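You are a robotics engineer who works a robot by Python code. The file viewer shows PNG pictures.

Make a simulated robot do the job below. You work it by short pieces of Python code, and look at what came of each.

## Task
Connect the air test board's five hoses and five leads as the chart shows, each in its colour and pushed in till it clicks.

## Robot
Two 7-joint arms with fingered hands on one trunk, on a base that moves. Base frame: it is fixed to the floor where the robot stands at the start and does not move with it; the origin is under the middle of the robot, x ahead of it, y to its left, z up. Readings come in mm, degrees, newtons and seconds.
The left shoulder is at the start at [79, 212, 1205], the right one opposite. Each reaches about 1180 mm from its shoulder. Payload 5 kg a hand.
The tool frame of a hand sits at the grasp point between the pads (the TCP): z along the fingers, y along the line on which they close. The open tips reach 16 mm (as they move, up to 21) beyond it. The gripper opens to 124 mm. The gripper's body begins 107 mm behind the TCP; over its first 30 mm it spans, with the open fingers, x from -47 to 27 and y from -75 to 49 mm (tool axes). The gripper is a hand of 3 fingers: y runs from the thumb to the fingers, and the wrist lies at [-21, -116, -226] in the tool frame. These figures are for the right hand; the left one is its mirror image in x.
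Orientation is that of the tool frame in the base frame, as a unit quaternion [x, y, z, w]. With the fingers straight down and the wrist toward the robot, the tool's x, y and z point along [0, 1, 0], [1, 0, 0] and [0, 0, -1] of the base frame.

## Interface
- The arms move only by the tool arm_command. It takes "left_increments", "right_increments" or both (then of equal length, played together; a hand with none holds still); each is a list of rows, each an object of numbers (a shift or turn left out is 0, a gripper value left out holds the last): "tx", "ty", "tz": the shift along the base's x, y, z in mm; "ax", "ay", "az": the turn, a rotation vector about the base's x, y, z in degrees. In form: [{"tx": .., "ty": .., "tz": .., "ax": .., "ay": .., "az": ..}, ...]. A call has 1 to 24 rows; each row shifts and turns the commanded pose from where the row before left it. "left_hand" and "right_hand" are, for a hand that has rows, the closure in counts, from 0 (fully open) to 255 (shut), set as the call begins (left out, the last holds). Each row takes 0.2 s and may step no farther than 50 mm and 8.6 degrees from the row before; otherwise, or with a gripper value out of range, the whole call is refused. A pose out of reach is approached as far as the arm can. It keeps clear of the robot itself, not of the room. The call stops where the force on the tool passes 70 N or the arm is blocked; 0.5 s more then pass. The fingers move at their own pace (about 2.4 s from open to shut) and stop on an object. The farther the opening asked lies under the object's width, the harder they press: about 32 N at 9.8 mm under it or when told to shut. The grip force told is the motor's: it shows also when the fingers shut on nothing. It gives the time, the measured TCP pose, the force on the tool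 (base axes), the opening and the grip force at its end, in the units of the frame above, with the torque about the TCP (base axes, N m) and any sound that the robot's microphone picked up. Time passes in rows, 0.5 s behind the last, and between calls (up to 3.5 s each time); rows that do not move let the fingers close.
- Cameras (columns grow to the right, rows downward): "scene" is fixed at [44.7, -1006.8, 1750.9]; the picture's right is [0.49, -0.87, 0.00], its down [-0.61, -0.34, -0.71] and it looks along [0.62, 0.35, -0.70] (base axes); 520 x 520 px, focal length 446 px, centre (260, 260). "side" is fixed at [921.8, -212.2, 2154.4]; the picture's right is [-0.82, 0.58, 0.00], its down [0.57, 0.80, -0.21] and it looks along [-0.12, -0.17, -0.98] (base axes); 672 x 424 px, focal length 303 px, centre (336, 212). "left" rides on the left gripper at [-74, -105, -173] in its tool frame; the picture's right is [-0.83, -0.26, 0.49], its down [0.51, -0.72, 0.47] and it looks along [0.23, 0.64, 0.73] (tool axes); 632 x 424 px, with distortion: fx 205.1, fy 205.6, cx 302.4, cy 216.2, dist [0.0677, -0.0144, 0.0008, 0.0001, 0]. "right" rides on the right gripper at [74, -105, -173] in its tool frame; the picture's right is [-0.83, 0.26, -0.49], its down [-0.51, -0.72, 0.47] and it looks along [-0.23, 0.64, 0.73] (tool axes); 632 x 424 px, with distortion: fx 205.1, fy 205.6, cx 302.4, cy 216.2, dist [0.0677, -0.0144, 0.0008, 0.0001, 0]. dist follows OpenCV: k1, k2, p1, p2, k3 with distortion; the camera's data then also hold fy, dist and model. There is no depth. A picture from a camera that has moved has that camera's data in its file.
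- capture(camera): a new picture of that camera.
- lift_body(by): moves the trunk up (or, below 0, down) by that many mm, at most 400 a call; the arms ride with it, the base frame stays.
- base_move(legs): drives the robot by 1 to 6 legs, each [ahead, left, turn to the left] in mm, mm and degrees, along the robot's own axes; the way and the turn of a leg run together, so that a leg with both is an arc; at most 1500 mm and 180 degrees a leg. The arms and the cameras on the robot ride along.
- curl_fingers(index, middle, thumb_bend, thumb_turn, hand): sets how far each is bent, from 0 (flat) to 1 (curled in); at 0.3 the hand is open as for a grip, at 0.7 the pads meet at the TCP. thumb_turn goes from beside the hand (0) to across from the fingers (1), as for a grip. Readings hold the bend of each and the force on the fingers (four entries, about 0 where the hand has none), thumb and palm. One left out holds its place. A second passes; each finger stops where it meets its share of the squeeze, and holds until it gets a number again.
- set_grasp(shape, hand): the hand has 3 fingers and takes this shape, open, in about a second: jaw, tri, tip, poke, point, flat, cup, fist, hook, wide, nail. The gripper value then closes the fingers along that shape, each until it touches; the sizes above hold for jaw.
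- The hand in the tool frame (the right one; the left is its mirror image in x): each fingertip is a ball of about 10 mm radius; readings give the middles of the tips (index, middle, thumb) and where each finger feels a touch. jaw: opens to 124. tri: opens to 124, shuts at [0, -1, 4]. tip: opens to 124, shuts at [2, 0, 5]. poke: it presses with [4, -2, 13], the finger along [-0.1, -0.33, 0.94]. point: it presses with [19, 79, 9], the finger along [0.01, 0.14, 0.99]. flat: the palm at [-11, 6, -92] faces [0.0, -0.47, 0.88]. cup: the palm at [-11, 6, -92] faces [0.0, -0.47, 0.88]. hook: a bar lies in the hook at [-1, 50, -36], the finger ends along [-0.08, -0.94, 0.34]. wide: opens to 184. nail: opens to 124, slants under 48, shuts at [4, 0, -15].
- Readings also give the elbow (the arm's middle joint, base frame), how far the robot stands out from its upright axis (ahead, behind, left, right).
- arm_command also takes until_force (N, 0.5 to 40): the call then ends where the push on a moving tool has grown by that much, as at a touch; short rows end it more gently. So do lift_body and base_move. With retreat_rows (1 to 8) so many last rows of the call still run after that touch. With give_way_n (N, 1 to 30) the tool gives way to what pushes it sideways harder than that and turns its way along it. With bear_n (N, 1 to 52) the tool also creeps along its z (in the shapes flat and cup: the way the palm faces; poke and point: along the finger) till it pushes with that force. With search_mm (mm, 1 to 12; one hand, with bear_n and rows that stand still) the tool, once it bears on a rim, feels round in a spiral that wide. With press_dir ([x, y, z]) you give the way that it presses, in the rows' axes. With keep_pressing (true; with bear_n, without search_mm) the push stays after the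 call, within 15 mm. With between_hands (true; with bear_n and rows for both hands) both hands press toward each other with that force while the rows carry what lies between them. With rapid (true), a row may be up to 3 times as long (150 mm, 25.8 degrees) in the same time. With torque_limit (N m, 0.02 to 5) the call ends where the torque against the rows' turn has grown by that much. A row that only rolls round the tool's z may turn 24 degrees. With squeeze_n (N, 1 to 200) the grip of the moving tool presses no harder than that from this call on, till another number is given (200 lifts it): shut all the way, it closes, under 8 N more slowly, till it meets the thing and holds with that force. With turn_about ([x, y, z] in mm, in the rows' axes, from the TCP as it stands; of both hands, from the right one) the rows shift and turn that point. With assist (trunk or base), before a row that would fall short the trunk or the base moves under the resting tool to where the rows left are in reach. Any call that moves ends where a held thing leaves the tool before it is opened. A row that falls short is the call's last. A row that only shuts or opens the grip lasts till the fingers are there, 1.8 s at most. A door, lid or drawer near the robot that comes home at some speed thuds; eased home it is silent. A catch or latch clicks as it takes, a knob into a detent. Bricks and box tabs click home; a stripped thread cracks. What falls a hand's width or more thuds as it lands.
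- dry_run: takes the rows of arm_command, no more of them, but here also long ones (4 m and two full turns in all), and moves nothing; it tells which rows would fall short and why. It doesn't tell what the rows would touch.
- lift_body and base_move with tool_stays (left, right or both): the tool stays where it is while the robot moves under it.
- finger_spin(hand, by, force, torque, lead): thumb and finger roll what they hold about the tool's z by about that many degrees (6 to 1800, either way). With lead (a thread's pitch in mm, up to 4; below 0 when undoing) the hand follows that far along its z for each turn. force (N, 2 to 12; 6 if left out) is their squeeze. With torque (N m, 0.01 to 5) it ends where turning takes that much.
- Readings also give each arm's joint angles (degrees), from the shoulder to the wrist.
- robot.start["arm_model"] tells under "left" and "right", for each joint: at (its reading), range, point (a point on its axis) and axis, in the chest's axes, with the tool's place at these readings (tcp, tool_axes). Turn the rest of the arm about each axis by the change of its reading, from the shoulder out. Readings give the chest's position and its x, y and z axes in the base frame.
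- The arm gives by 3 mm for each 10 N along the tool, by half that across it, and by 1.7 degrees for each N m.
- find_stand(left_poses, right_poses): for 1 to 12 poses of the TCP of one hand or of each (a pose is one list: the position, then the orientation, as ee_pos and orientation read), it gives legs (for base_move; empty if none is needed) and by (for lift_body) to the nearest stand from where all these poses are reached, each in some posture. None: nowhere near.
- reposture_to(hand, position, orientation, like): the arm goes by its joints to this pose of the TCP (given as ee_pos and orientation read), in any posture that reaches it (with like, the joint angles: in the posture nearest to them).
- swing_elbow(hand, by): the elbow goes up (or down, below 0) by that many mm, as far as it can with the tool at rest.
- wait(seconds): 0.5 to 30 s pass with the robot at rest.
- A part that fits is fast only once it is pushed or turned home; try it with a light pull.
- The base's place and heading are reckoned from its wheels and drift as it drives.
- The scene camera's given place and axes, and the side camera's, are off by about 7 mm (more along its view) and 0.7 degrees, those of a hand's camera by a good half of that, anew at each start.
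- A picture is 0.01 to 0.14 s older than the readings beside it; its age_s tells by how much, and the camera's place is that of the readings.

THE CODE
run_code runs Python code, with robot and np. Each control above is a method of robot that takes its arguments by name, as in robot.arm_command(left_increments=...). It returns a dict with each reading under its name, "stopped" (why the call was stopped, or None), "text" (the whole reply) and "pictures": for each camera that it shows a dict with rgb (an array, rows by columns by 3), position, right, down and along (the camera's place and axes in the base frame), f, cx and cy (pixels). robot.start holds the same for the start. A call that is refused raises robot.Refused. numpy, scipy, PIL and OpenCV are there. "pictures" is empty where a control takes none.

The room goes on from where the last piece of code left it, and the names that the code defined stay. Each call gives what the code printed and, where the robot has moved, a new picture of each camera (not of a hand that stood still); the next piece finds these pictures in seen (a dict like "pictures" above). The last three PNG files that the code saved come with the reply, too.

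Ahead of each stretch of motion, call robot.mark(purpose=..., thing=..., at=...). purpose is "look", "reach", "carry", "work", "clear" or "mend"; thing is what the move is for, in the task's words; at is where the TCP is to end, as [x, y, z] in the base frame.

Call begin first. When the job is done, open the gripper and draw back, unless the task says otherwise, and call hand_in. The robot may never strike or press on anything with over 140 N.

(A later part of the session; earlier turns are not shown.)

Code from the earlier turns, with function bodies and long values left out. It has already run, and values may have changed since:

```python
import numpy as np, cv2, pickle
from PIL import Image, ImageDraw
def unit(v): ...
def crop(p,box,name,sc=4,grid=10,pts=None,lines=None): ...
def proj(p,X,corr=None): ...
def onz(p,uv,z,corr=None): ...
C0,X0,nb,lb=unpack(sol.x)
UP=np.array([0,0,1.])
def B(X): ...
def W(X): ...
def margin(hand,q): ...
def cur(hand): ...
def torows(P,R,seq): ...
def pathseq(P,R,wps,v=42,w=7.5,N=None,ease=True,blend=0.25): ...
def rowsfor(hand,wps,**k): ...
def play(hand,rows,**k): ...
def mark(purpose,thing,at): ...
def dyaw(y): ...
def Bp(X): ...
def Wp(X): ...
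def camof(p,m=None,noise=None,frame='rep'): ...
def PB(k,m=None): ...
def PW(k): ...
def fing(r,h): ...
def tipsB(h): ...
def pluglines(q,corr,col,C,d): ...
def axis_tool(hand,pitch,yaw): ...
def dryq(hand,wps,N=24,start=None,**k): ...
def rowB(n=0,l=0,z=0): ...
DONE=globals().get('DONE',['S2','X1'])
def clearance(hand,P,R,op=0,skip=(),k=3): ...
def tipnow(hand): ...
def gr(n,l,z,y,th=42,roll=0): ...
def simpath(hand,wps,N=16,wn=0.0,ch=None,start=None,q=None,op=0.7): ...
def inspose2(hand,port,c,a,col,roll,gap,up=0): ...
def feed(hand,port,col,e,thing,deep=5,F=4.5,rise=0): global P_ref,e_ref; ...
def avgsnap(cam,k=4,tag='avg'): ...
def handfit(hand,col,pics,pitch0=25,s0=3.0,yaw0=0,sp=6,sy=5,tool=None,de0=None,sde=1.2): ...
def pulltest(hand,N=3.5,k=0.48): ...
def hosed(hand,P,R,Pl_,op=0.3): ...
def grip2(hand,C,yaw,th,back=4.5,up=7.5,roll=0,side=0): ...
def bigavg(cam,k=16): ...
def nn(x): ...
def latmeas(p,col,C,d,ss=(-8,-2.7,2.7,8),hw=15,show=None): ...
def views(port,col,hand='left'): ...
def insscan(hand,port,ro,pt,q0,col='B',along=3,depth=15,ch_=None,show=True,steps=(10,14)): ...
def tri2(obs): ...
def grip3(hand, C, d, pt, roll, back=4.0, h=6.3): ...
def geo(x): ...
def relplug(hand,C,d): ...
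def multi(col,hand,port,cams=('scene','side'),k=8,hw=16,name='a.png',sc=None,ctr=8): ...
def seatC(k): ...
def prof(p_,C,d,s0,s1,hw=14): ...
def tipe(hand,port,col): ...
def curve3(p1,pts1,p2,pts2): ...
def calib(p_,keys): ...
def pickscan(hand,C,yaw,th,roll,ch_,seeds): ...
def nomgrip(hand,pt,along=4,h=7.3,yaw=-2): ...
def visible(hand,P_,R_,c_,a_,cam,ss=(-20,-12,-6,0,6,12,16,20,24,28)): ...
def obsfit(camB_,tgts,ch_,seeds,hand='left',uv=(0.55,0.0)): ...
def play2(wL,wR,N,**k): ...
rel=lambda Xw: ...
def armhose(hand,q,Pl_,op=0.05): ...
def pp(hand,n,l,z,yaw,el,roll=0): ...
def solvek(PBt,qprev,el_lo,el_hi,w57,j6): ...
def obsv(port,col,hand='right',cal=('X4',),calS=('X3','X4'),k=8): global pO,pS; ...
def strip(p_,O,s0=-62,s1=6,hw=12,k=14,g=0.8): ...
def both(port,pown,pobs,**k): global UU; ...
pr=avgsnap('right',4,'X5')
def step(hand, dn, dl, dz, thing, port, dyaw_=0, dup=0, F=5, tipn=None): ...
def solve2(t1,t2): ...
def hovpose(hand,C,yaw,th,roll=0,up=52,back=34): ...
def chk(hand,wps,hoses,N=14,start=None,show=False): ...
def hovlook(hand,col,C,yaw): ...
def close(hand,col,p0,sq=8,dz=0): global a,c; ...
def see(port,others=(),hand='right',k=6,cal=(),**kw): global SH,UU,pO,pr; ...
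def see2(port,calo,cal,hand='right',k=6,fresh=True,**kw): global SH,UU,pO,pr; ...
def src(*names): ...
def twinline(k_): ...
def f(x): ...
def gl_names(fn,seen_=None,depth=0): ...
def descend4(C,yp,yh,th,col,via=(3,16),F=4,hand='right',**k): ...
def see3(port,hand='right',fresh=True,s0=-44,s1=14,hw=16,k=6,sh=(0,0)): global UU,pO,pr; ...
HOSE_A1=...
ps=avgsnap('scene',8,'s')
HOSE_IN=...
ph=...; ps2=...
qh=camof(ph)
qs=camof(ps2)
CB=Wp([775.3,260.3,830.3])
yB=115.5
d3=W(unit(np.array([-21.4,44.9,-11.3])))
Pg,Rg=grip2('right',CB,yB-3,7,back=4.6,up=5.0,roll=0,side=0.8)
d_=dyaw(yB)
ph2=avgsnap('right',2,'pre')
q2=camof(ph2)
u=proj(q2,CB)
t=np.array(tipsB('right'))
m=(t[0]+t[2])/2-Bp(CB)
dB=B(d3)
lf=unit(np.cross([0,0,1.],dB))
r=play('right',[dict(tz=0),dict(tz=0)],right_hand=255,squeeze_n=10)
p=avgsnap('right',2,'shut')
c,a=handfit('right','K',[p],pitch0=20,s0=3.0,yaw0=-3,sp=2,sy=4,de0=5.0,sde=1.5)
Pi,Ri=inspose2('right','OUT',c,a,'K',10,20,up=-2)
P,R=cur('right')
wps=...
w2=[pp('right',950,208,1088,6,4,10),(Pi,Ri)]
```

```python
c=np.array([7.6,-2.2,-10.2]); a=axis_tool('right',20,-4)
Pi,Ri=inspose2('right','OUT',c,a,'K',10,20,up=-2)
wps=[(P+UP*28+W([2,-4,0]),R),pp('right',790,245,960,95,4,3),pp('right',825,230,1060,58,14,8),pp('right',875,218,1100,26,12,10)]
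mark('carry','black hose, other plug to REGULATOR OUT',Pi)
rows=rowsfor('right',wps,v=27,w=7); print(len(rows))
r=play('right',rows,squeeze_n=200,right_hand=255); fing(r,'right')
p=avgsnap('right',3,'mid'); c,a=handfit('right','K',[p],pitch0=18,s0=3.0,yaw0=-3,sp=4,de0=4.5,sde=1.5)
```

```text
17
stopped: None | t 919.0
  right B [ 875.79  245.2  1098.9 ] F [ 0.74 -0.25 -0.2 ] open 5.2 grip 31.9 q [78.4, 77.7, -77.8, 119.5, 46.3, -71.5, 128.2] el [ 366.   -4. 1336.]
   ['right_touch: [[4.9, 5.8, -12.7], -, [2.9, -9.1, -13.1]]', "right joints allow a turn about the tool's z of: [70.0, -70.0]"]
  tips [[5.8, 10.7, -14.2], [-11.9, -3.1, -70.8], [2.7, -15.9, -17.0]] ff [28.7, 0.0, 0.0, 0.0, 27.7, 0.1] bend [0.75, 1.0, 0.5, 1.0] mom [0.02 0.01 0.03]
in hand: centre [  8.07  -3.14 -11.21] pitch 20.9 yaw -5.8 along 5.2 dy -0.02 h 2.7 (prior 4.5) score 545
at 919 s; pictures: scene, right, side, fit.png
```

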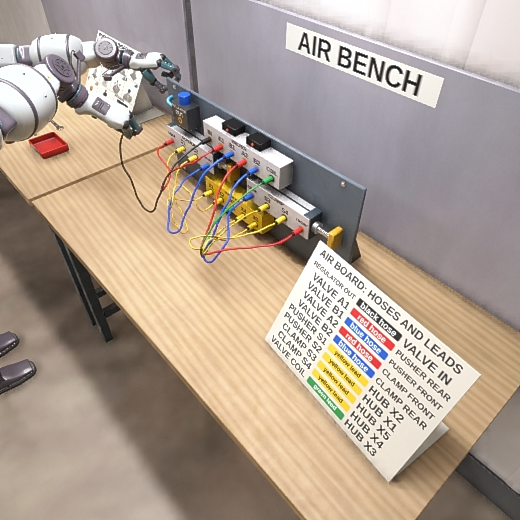

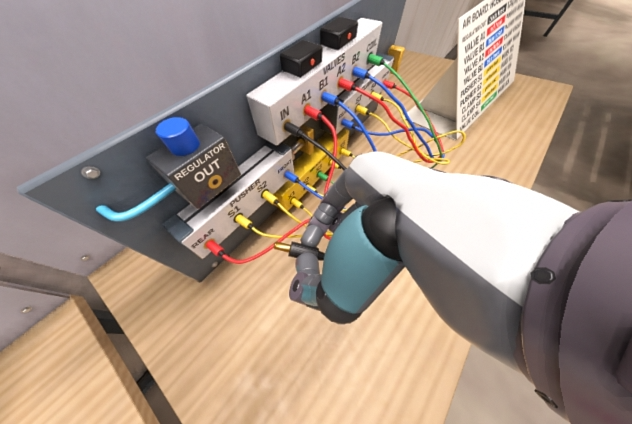

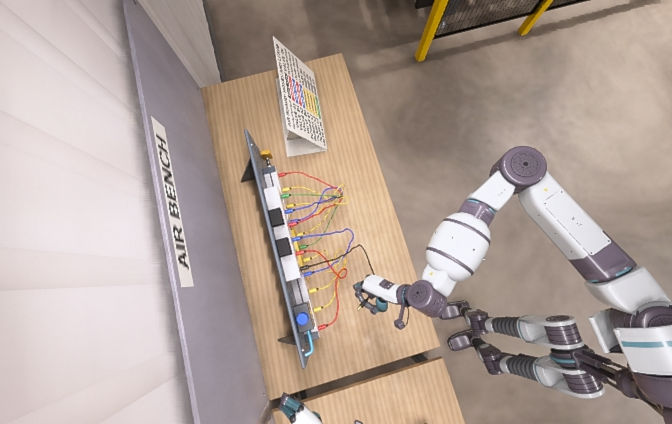

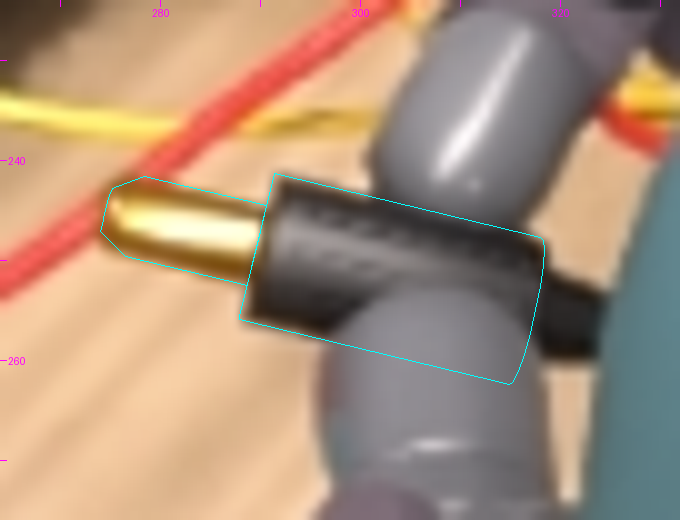

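```python
a=axis_tool('right',20,-4)
Pi,Ri=inspose2('right','OUT',c,a,'K',10,20,up=-2)
w2=[pp('right',950,208,1086,6,4,10),(Pi,Ri)]
o=chk('right',w2+[inspose2('right','OUT',c,a,'K',10,-15)],[HOSE_A1],N=8)
r=play('right',rowsfor('right',w2,v=24,w=6)); fing(r,'right')
see3('OUT',k=8)
c,a=handfit('right','K',[pr],pitch0=18,s0=3,yaw0=-3,sp=5,de0=3.2); print(tipe('right','OUT','K'))
```

```text
worst ((6, 'reg', 'thumb'), array([1033.,  205., 1068.]), array([ 84.,  51., -78.,  85.,  49., -94., 134.]), np.float64(0.0), array([ 554.,   79., 1300.]))
  end ((6, 'reg', 'thumb'), array([1033.,  205., 1068.]), array([ 84.,  51., -78.,  85.,  49., -94., 134.]), np.float64(0.0), array([ 554.,   79., 1300.])) max err 0.0
  hoses [(99, 'index')] margin 20 camarm (-85, 66) every row is in reach
stopped: None | t 921.1
  right B [ 999.75  232.26 1069.5 ] F [-0.48  0.14 -1.  ] open 5.1 grip 32.2 q [84.0, 53.7, -79.1, 90.0, 50.9, -96.5, 135.7] el [ 542.   90. 1306.]
   ['right_touch: [[5.1, 6.9, -12.9], -, [4.5, -9.4, -11.7]]', "right joints allow a turn about the tool's z of: [50.0, -100.0]"]
  tips [[5.8, 10.7, -14.2], [-11.9, -3.1, -70.8], [1.7, -16.5, -15.3]] ff [28.6, 0.0, 0.0, 0.1, 27.5, 0.0] bend [0.75, 1.0, 0.5, 1.0] mom [-0.   -0.02  0.  ]
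[[0.94, -0.35], [-0.11, 0.99]]
in hand: centre [  8.39  -3.39 -11.5 ] pitch 20.5 yaw -5.2 along 5.5 dy 0.01 h 1.4 (prior 3.2) score 547
(array([-18.87,   0.87,   0.57]), array([ 0.92, -2.54]))
at 921 s; pictures: scene, right, side, a.png, fit.png
```

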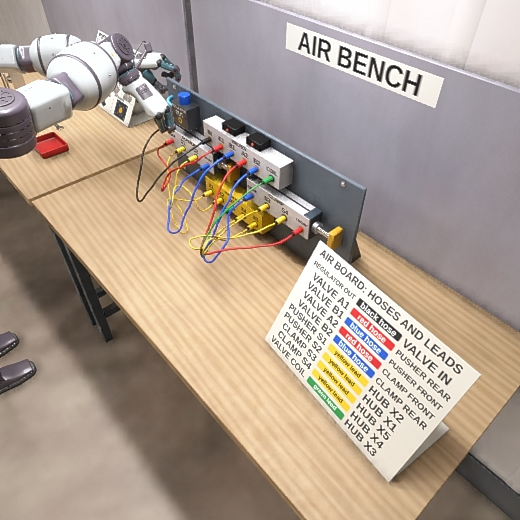

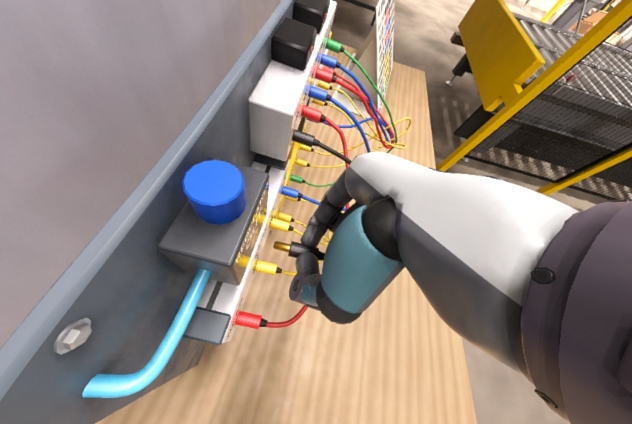

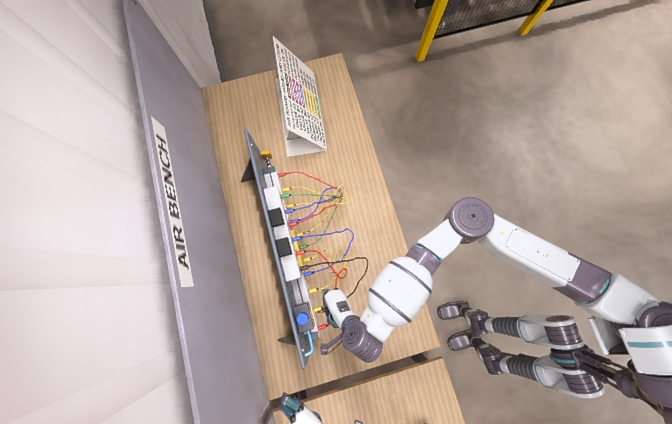

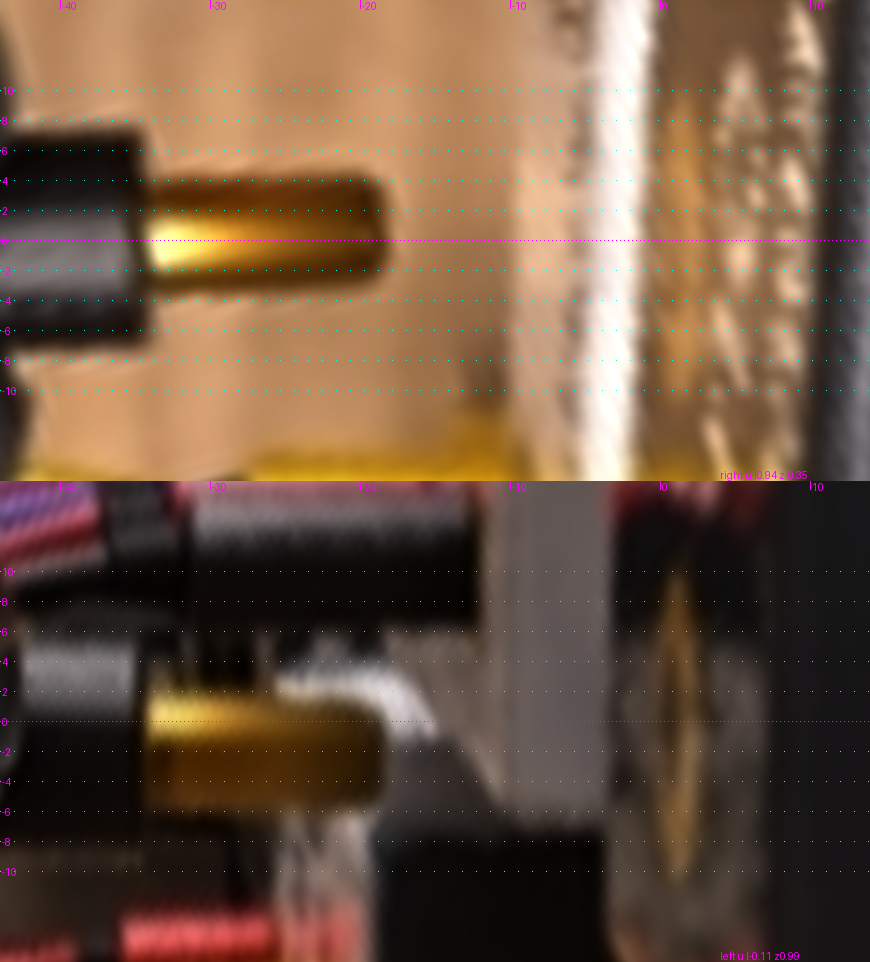

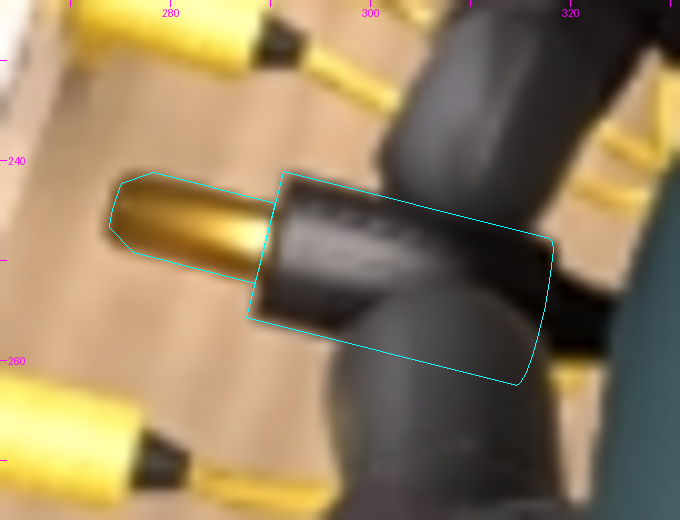

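```python
r=feed('right','OUT','K',np.array([-19.4,0.6,-1.75]),'black hose, other plug into REGULATOR OUT',deep=6.5,F=3.6)
see3('OUT',k=6,s0=-50,s1=10)
```

```text
stopped: stopped in row 12 (right hand): the force on the tool changed by as much as was asked; the commanded pose now lies on the row's line, as far along as the tool got | t 924.4
  right B [1023.56  232.1  1070.2 ] F [-1.58  0.79 -1.1 ] open 5.1 grip 31.9 q [84.3, 51.2, -78.6, 85.5, 50.2, -95.6, 133.6] el [ 554.  103. 1301.]
   ['right_touch: [[5.0, 5.0, -13.2], -, [4.3, -8.8, -11.8]]', "right joints allow a turn about the tool's z of: [60.0, -100.0]", "stopped in row 12 (right hand): the force on the tool changed by as much as was asked; the commanded pose now lies on the row's line, as far along as the tool got"]
  tip at [ 4.41  0.44 -1.05]
[[0.94, -0.35], [-0.11, 0.99]]
at 924 s; pictures: scene, right, side, a.png
```

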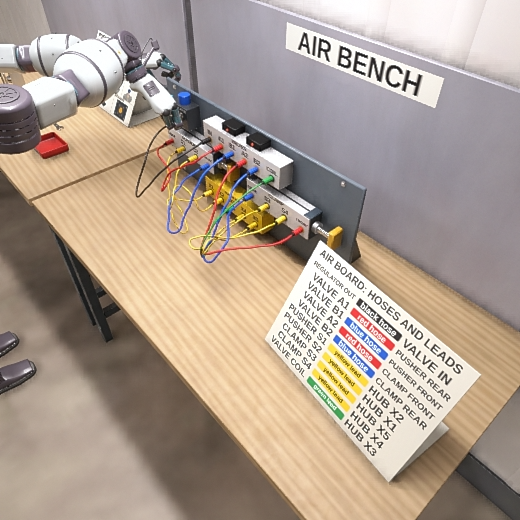

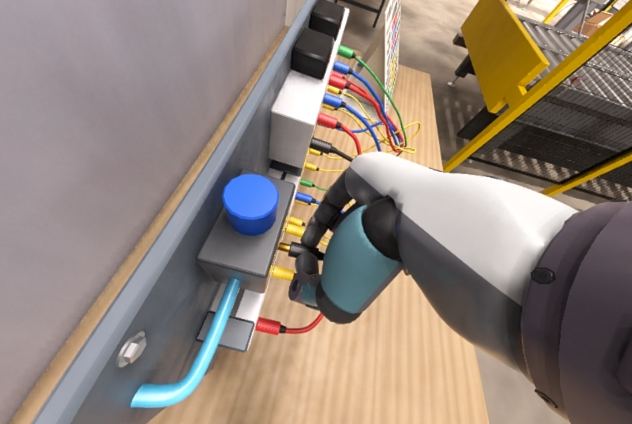

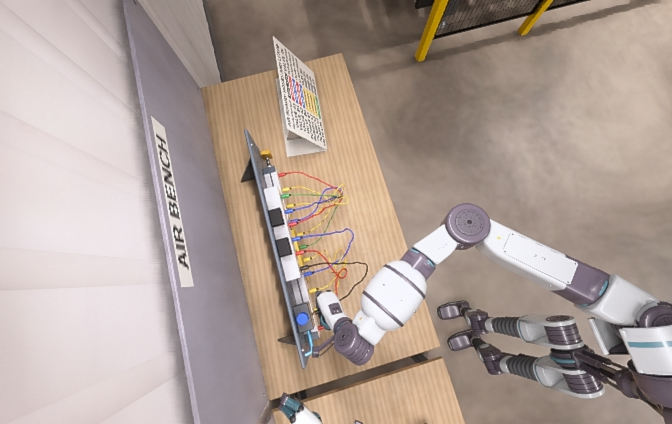

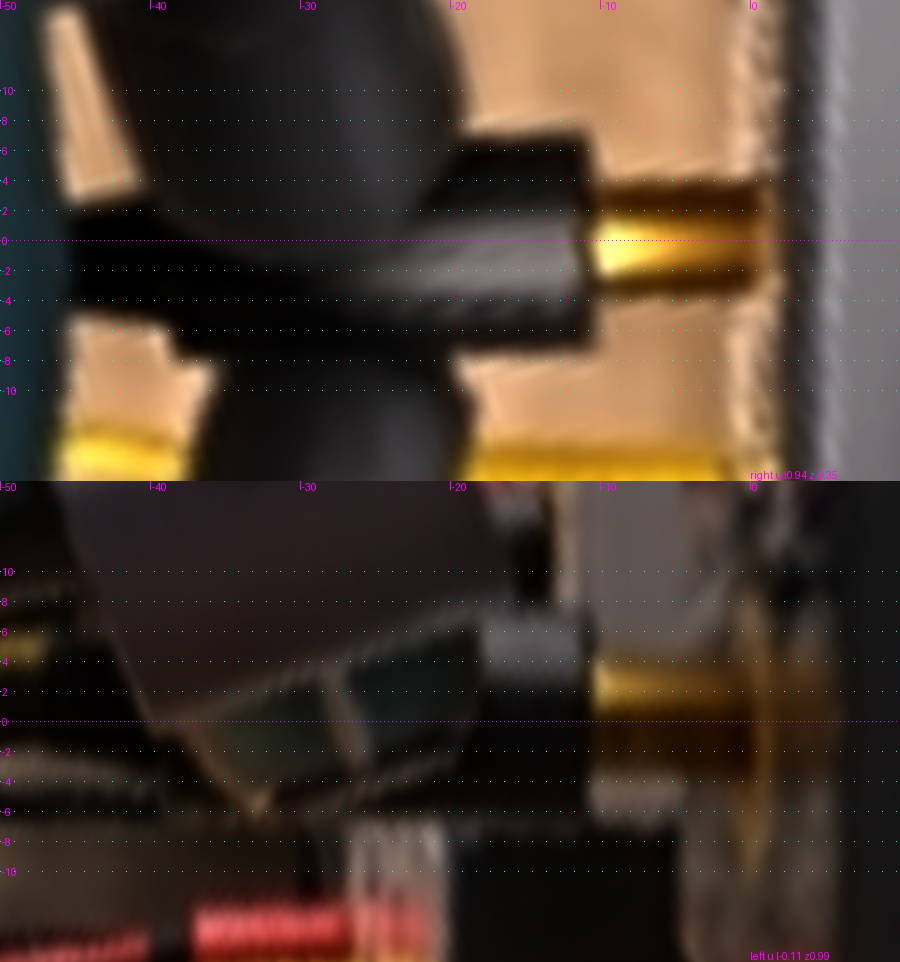

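```python
rows=[rowB(1.2,3.4/6,0.3/6)]*6+[rowB(1.2)]*10
r=play('right',rows,until_force=21); print(tipnow('right'), 'snap' in r['text']); fing(r,'right')
see3('OUT',s0=-50,s1=10)
```

```text
stopped: None | t 928.1
  right B [1037.67  233.82 1072.3 ] F [-17.97  -1.69  -1.4 ] open 4.6 grip 32.3 q [84.4, 49.4, -78.3, 82.4, 49.8, -95.1, 132.7] el [ 567.  111. 1302.]
   ['right_touch: [[3.9, 4.5, -10.9], -, [2.5, -8.1, -13.2]]', "right joints allow a turn about the tool's z of: [60.0, -100.0]", 'heard: snap']
[18.52  2.16  1.05] True
  tips [[6.9, 12.6, -13.4], [-11.9, -3.1, -70.8], [1.5, -15.3, -16.9]] ff [29.7, 0.1, 0.1, 0.1, 24.8, 0.1] bend [0.74, 1.0, 0.5, 1.0] mom [ 0.03 -0.19 -0.14]
[[0.93, -0.36], [-0.12, 0.99]]
at 928 s; pictures: scene, right, side, a.png
```

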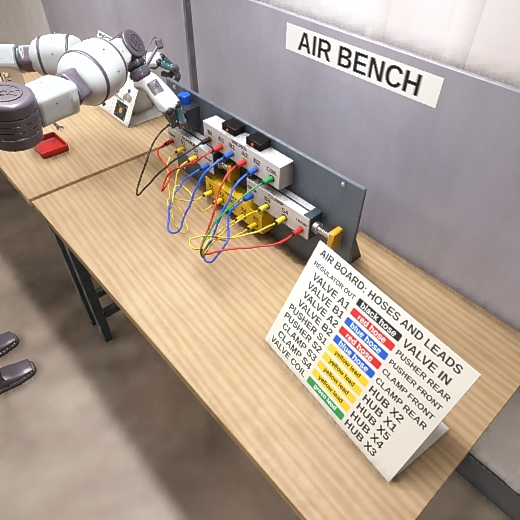

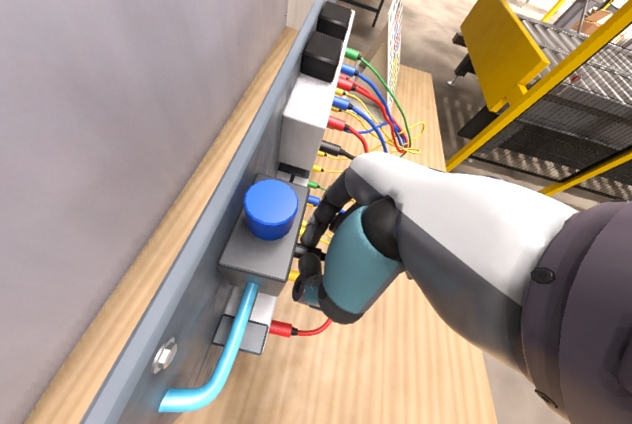

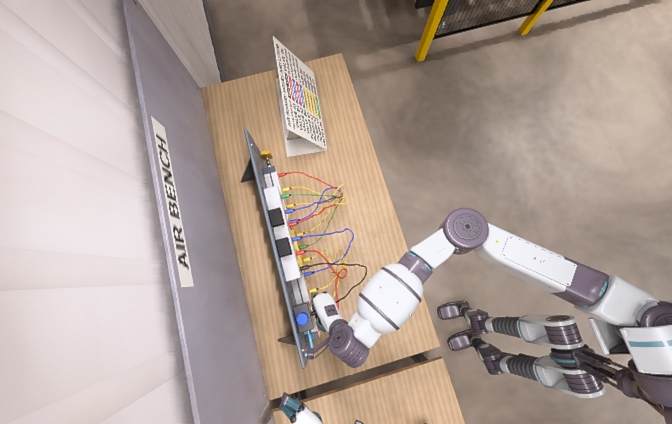

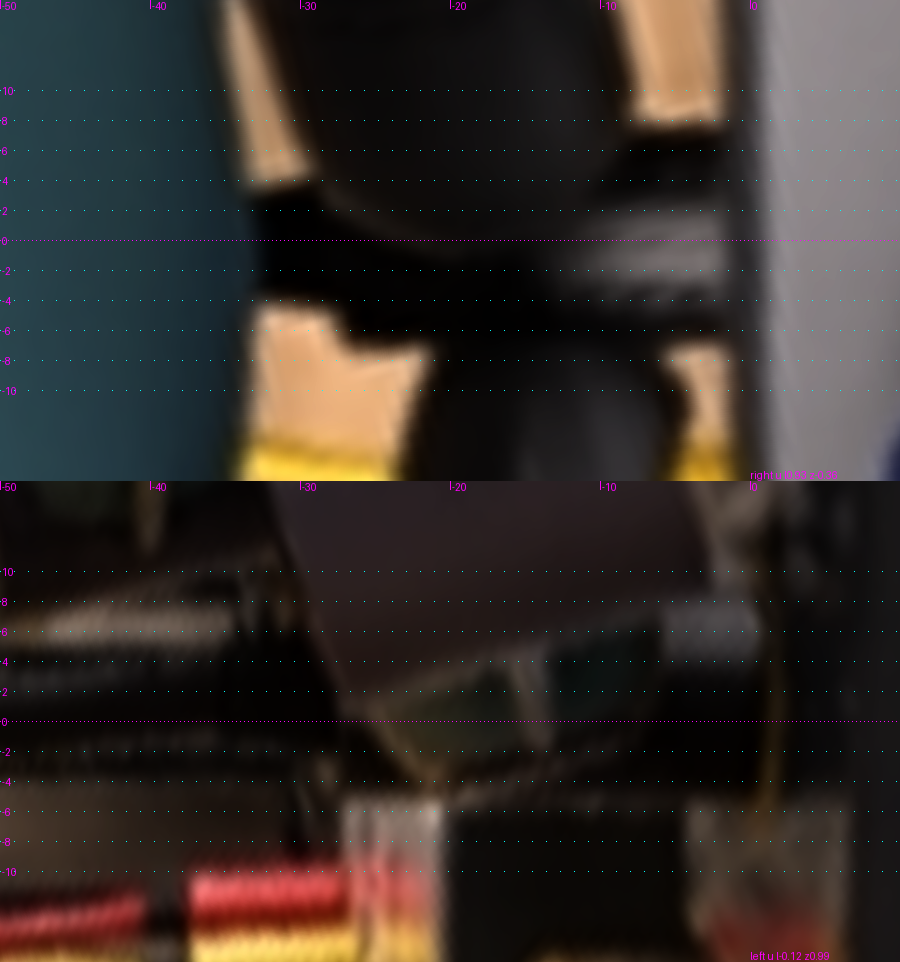

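```python
ok=pulltest('right',k=0.5)
if ok: DONE.append('OUT')
print(len(DONE),DONE)
P,R=cur('right')
P1=P-R[:,2]*18-nb*14; P2=P1-R[:,2]*10-nb*50+UP*6
out_=[(P1,R),(P2,R)]
HOSE_OUT=np.array([[1050,205,1081],[1005,205,1079],[950,200,1045],[890,185,980],[820,130,915],[810,80,900]],float)
endR=[gr(860,185,1135,25,20,8),gr(745,130,1130,62,22,4)]
o=chk('right',out_+endR,[HOSE_OUT,HOSE_IN],N=12)
PLc,RLc=cur('left')
endL=[(PLc+W([-50,25,70]),RLc),(PLc+W([-330,130,110]),RLc)]
oL=simpath('left',endL,N=12); print([round(margin('left',x[2])) for x in oL],dryq('left',endL)); print([(x[1].tolist(),x[4].tolist()) for x in oL[::3]])
```

```text
stopped: None | t 930.4
  right B [1035.1   232.42 1070.2 ] F [ 8.13 -1.41  0.6 ] open 4.1 grip 32.4 q [84.2, 49.9, -78.0, 83.4, 49.8, -95.5, 132.8] el [ 562.  112. 1300.]
   ['right_touch: [[5.7, 4.7, -12.2], -, [3.5, -7.3, -12.0]]', "right joints allow a turn about the tool's z of: [60.0, -100.0]"]
  PULL held 8.128438690271935
20 ['S2', 'X1', 'S1', 'X2', 'X3', 'CF', 'PF', 'B1', 'X4', 'X5', 'S3', 'S4', 'CR', 'A2', 'B2', 'COIL', 'PR', 'A1', 'IN', 'OUT']
  worst ((36, 'reg', 'thumb'), array([1002.,  203., 1089.]), array([ 85.,  54., -77.,  90.,  51., -98., 134.]), np.float64(0.0), array([ 540.,   64., 1307.]))
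  end ((253, 'valves', 'index'), array([ 745.,  130., 1130.]), array([ 80., 100., -78., 122.,  71., -47.,  67.]), np.float64(0.0), array([ 188.,  -48., 1397.])) max err 0.0
  hoses [(26, 'index'), (93, 'index')] margin 16 camarm (-84, 67) every row is in reach
  worst ((83, 'card2', 'fore0'), array([1172.,  445., 1095.]), array([ 74.,  10., -66.,  56.,  94., -16., -44.]), np.float64(0.0), array([ 677.,  900., 1194.]))
  end ((302, 'card2', 'thumb'), array([ 860.,  566., 1180.]), array([ 57.,  40., -55., 123.,  35., -37.,  21.]), np.float64(0.0), array([ 540., 1134., 1134.])) max err 0.0
[33, 37, 41, 44, 47, 49, 47, 41, 36, 31, 26, 21] every row is in reach
[([1172.0, 445.0, 1095.0], [677.0, 900.0, 1194.0]), ([1100.0, 476.0, 1146.0], [665.0, 995.0, 1215.0]), ([1010.0, 509.0, 1159.0], [619.0, 1053.0, 1167.0]), ([920.0, 543.0, 1172.0], [572.0, 1103.0, 1142.0])]
at 930 s; pictures: scene, left, side
```

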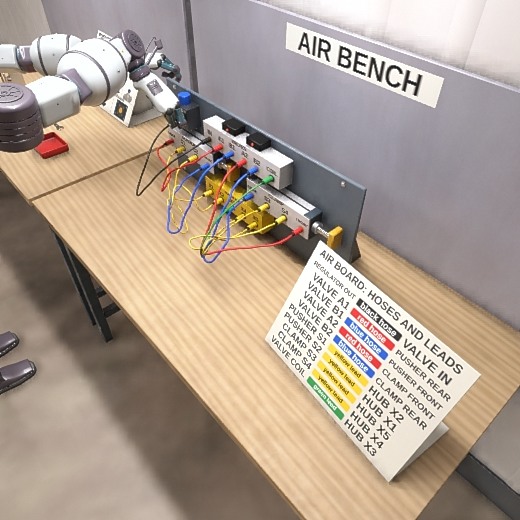

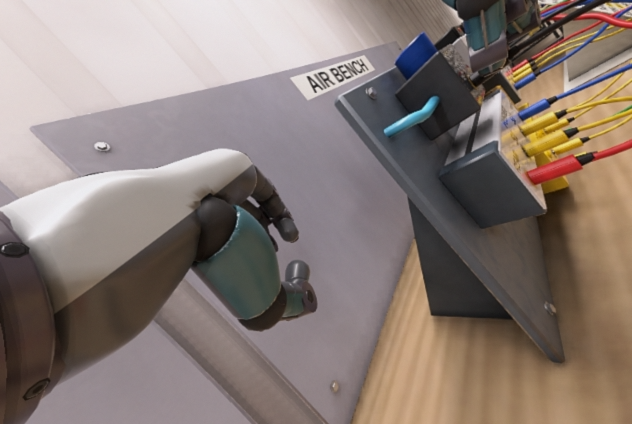

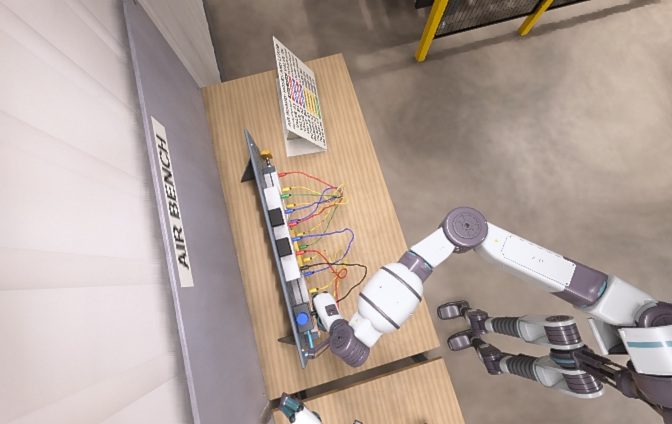

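```python
mark('clear','black hose in REGULATOR OUT',endR[-1][0])
r=play('right',[rowB(3.0,-0.6),rowB(0)]+torows(P,R,pathseq(P,R,out_,v=16)),right_hand=214,until_force=12)
pO=bigavg('left',8); crop(pO,(450,10,632,200),'a.png',5)
qs=camof(ps); print('neighbour fixture',Bp(onz(qs,(8,108),820)),'bottle',Bp(onz(qs,(19,88),820)))
endL=[(PLc+W([-50,15,75]),RLc),(PLc+W([-280,60,150]),RLc)]
oL=simpath('left',endL,N=12); print([round(margin('left',x[2])) for x in oL],dryq('left',endL)); print([(x[1].tolist(),x[4].tolist()) for x in oL[2::3]])
```

```text
stopped: None | t 934.4
  right B [ 961.99  228.62 1103.4 ] F [-0.75  0.57  0.1 ] open 21.8 grip 0.0 q [84.3, 57.8, -76.7, 97.3, 52.1, -100.4, 136.7] el [ 515.   69. 1314.]
   ["right joints allow a turn about the tool's z of: [50.0, -110.0]"]
neighbour fixture [ 793.93 1251.55  820.  ] bottle [ 911.31 1429.55  820.  ]
  worst ((82, 'plate', 'index'), array([1159.,  445., 1117.]), array([ 77.,  12., -71.,  61.,  88., -15., -33.]), np.float64(0.0), array([ 681.,  922., 1213.]))
  end ((242, 'plate', 'index'), array([ 910.,  496., 1220.]), array([ 65.,  30., -57., 114.,  35., -40.,  21.]), np.float64(0.0), array([ 604., 1063., 1153.])) max err 0.0
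[32, 35, 39, 41, 43, 45, 46, 48, 44, 39, 35, 30] every row is in reach
[([1141.0, 450.0, 1138.0], [682.0, 948.0, 1232.0]), ([1066.0, 465.0, 1169.0], [655.0, 999.0, 1198.0]), ([988.0, 480.0, 1195.0], [627.0, 1035.0, 1168.0]), ([910.0, 496.0, 1220.0], [604.0, 1063.0, 1153.0])]
at 934 s; pictures: scene, right, side, a.png
```

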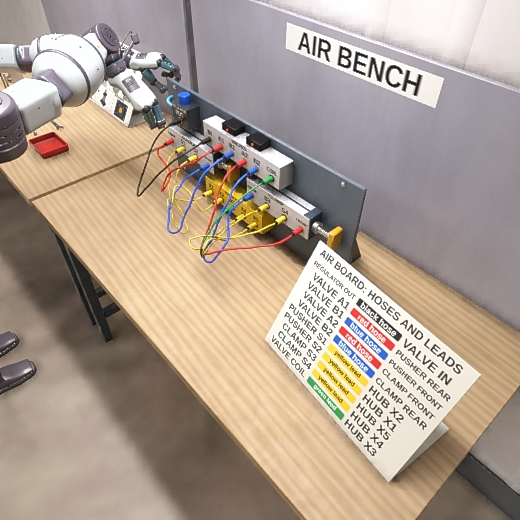

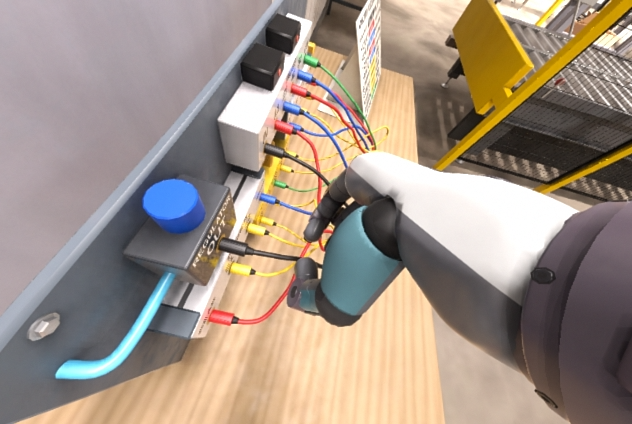

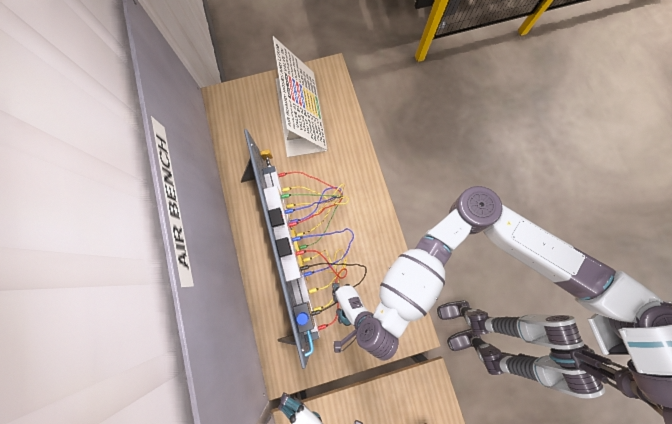

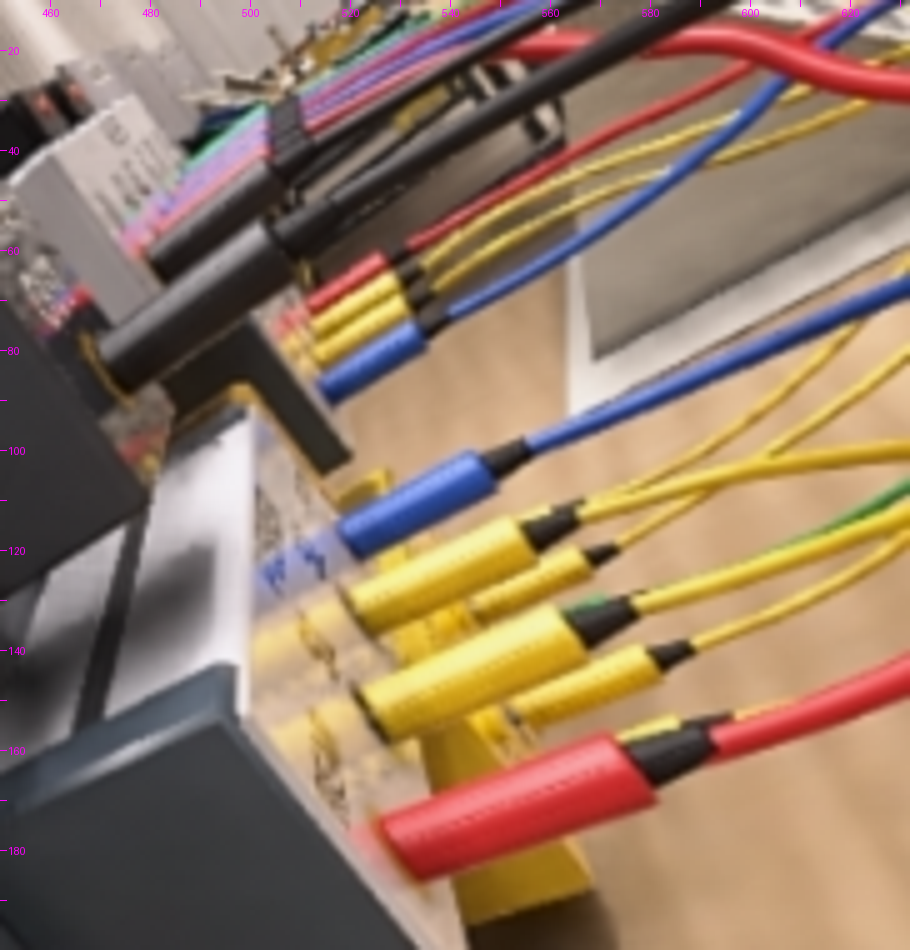

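```python
mark('clear','both hands clear of the board',endR[-1][0])
r=play2(endL,endR,16,right_hand=110,left_hand=110)
pf=avgsnap('right',6,'final'); ps=avgsnap('scene',8,'s'); pside=avgsnap('side',6,'sd')
crop(pf,(150,20,560,230),'a.png',3,grid=1000); crop(ps,(125,85,345,275),'b.png',5,grid=1000); crop(pside,(260,150,390,350),'c.png',6,grid=1000)
```

```text
stopped: None | t 938.1
  right B [ 748.99  158.56 1129.3 ] F [ 0.66  0.79 -0.5 ] open 71.2 grip 0.1 q [78.0, 100.0, -77.0, 122.4, 70.6, -47.6, 67.0] el [ 194.  -22. 1399.]
  left B [ 912.51  523.77 1219.1 ] F [0.37 0.14 0.2 ] open 71.3 grip 0.1 q [62.5, 28.6, -54.5, 113.7, 36.0, -41.6, 18.0] el [ 605. 1081. 1137.]
   ["left joints allow a turn about the tool's z of: [290.0, -120.0]", "right joints allow a turn about the tool's z of: [120.0, -210.0]"]
at 938 s; pictures: scene, right, left, side, a.png, b.png, c.png
```

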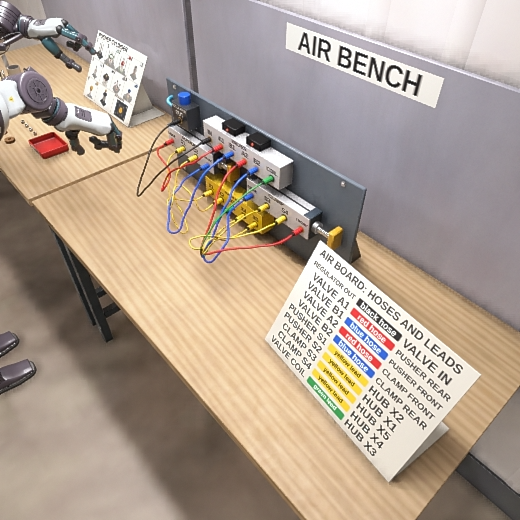

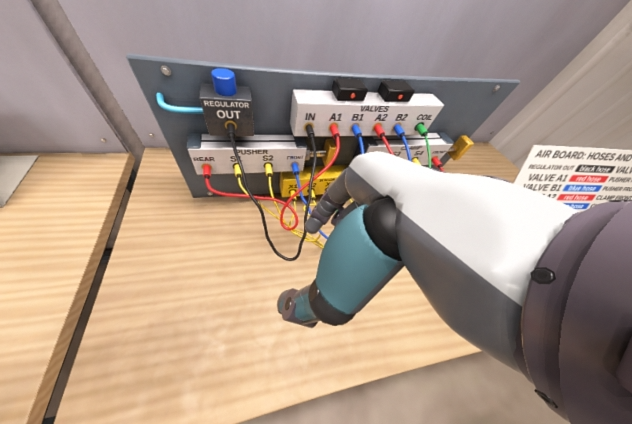

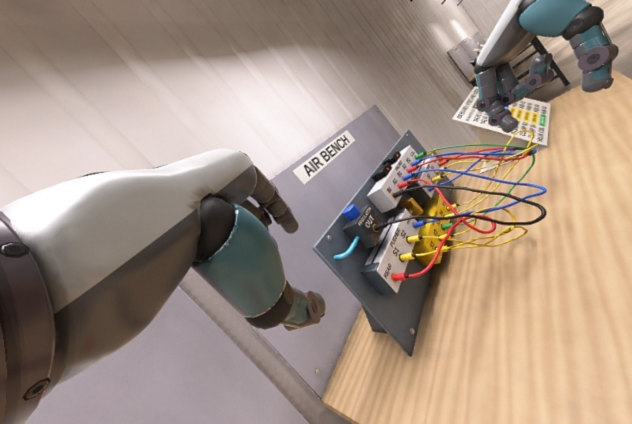

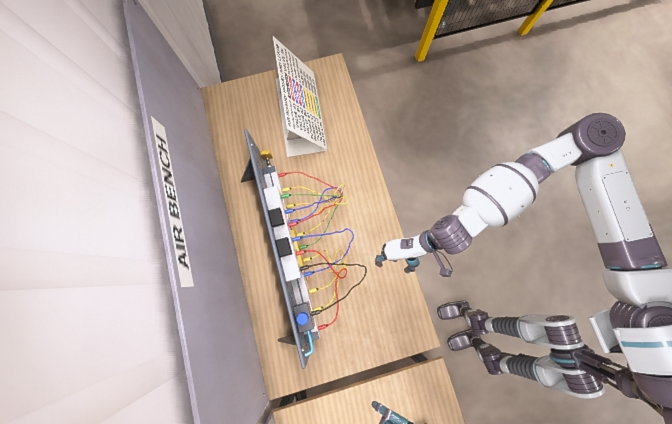

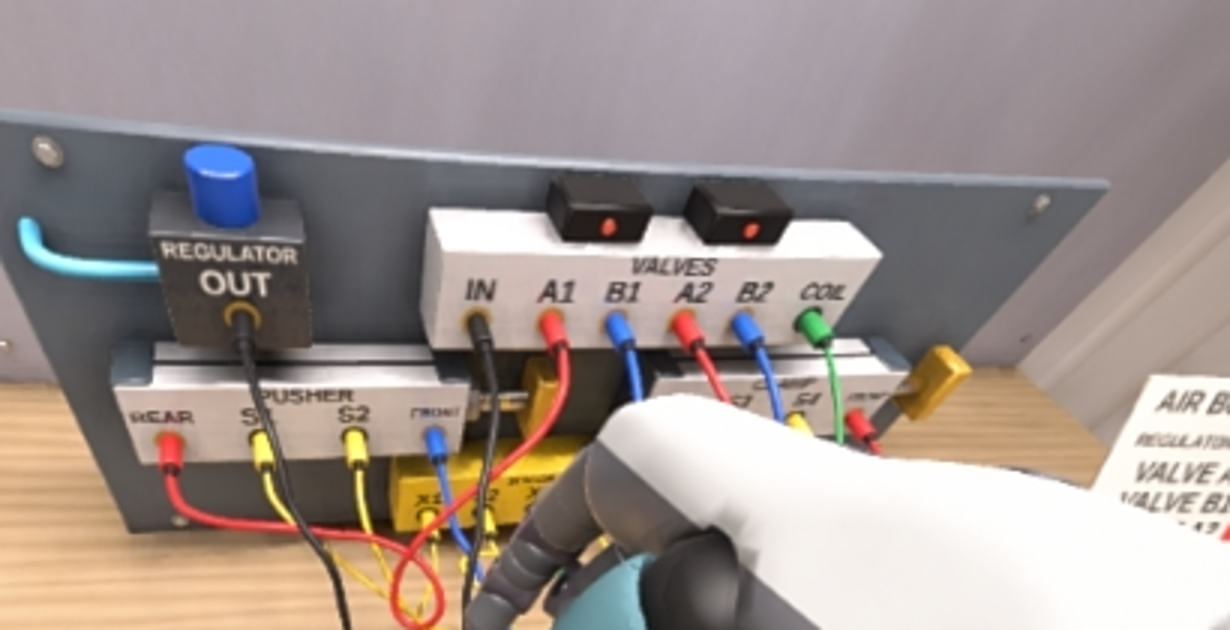

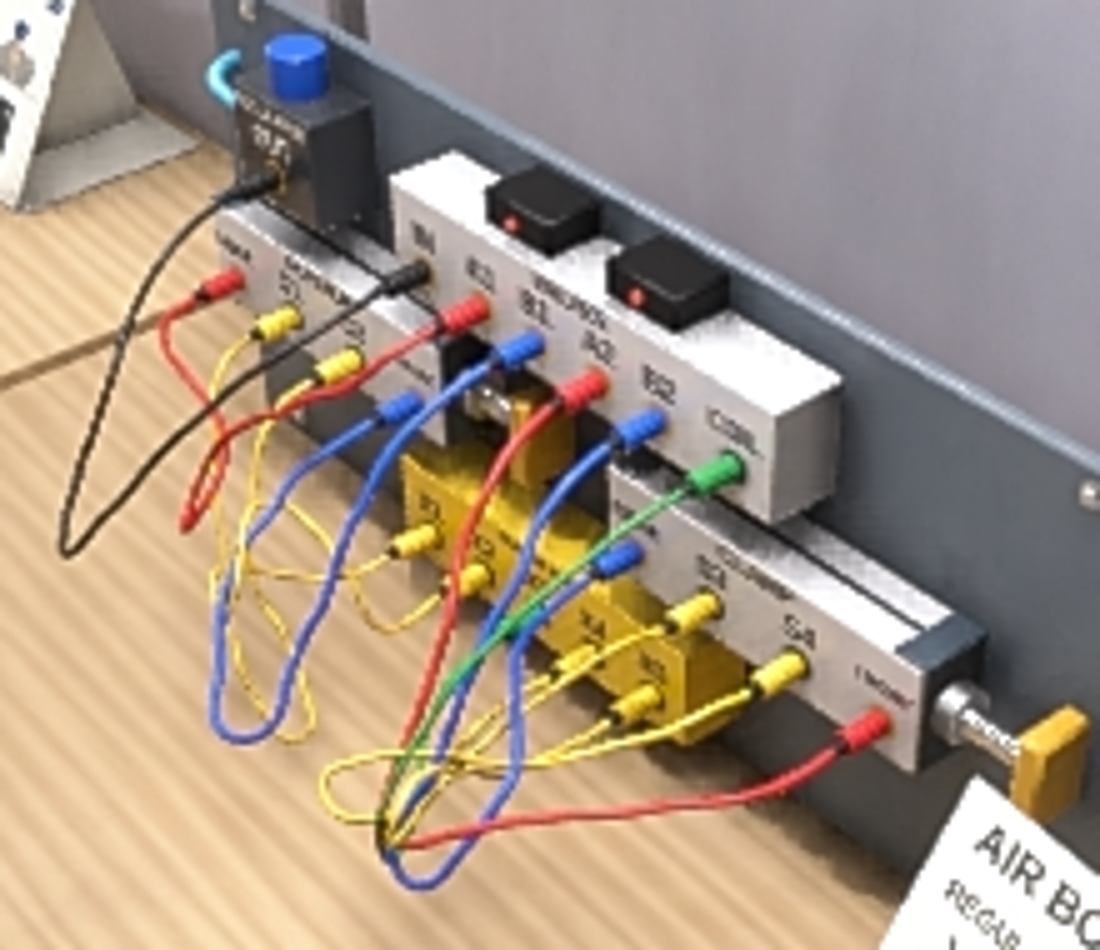

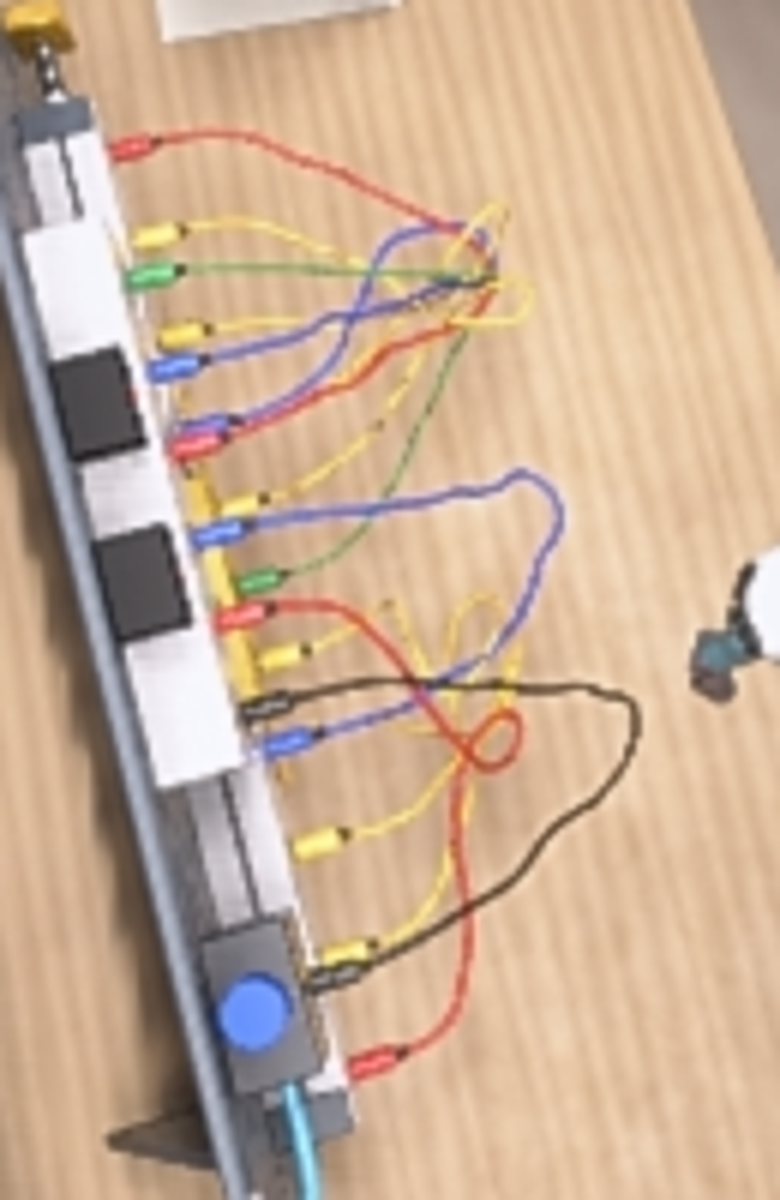

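```python
src_=np.float32([[321,240],[479,377],[390,481],[265,342]]); dst=np.float32([[0,0],[900,0],[900,760],[0,760]])
Image.fromarray(cv2.warpPerspective(ps['rgb'],cv2.getPerspectiveTransform(src_,dst),(900,760),flags=cv2.INTER_CUBIC)).save('a.png')
s0=robot.start['pictures']['scene']['rgb']; Image.fromarray(np.hstack([s0,ps['rgb']])).resize((1560,780),Image.BICUBIC).save('b.png')
```

```text
at 938 s; pictures: a.png, b.png
```

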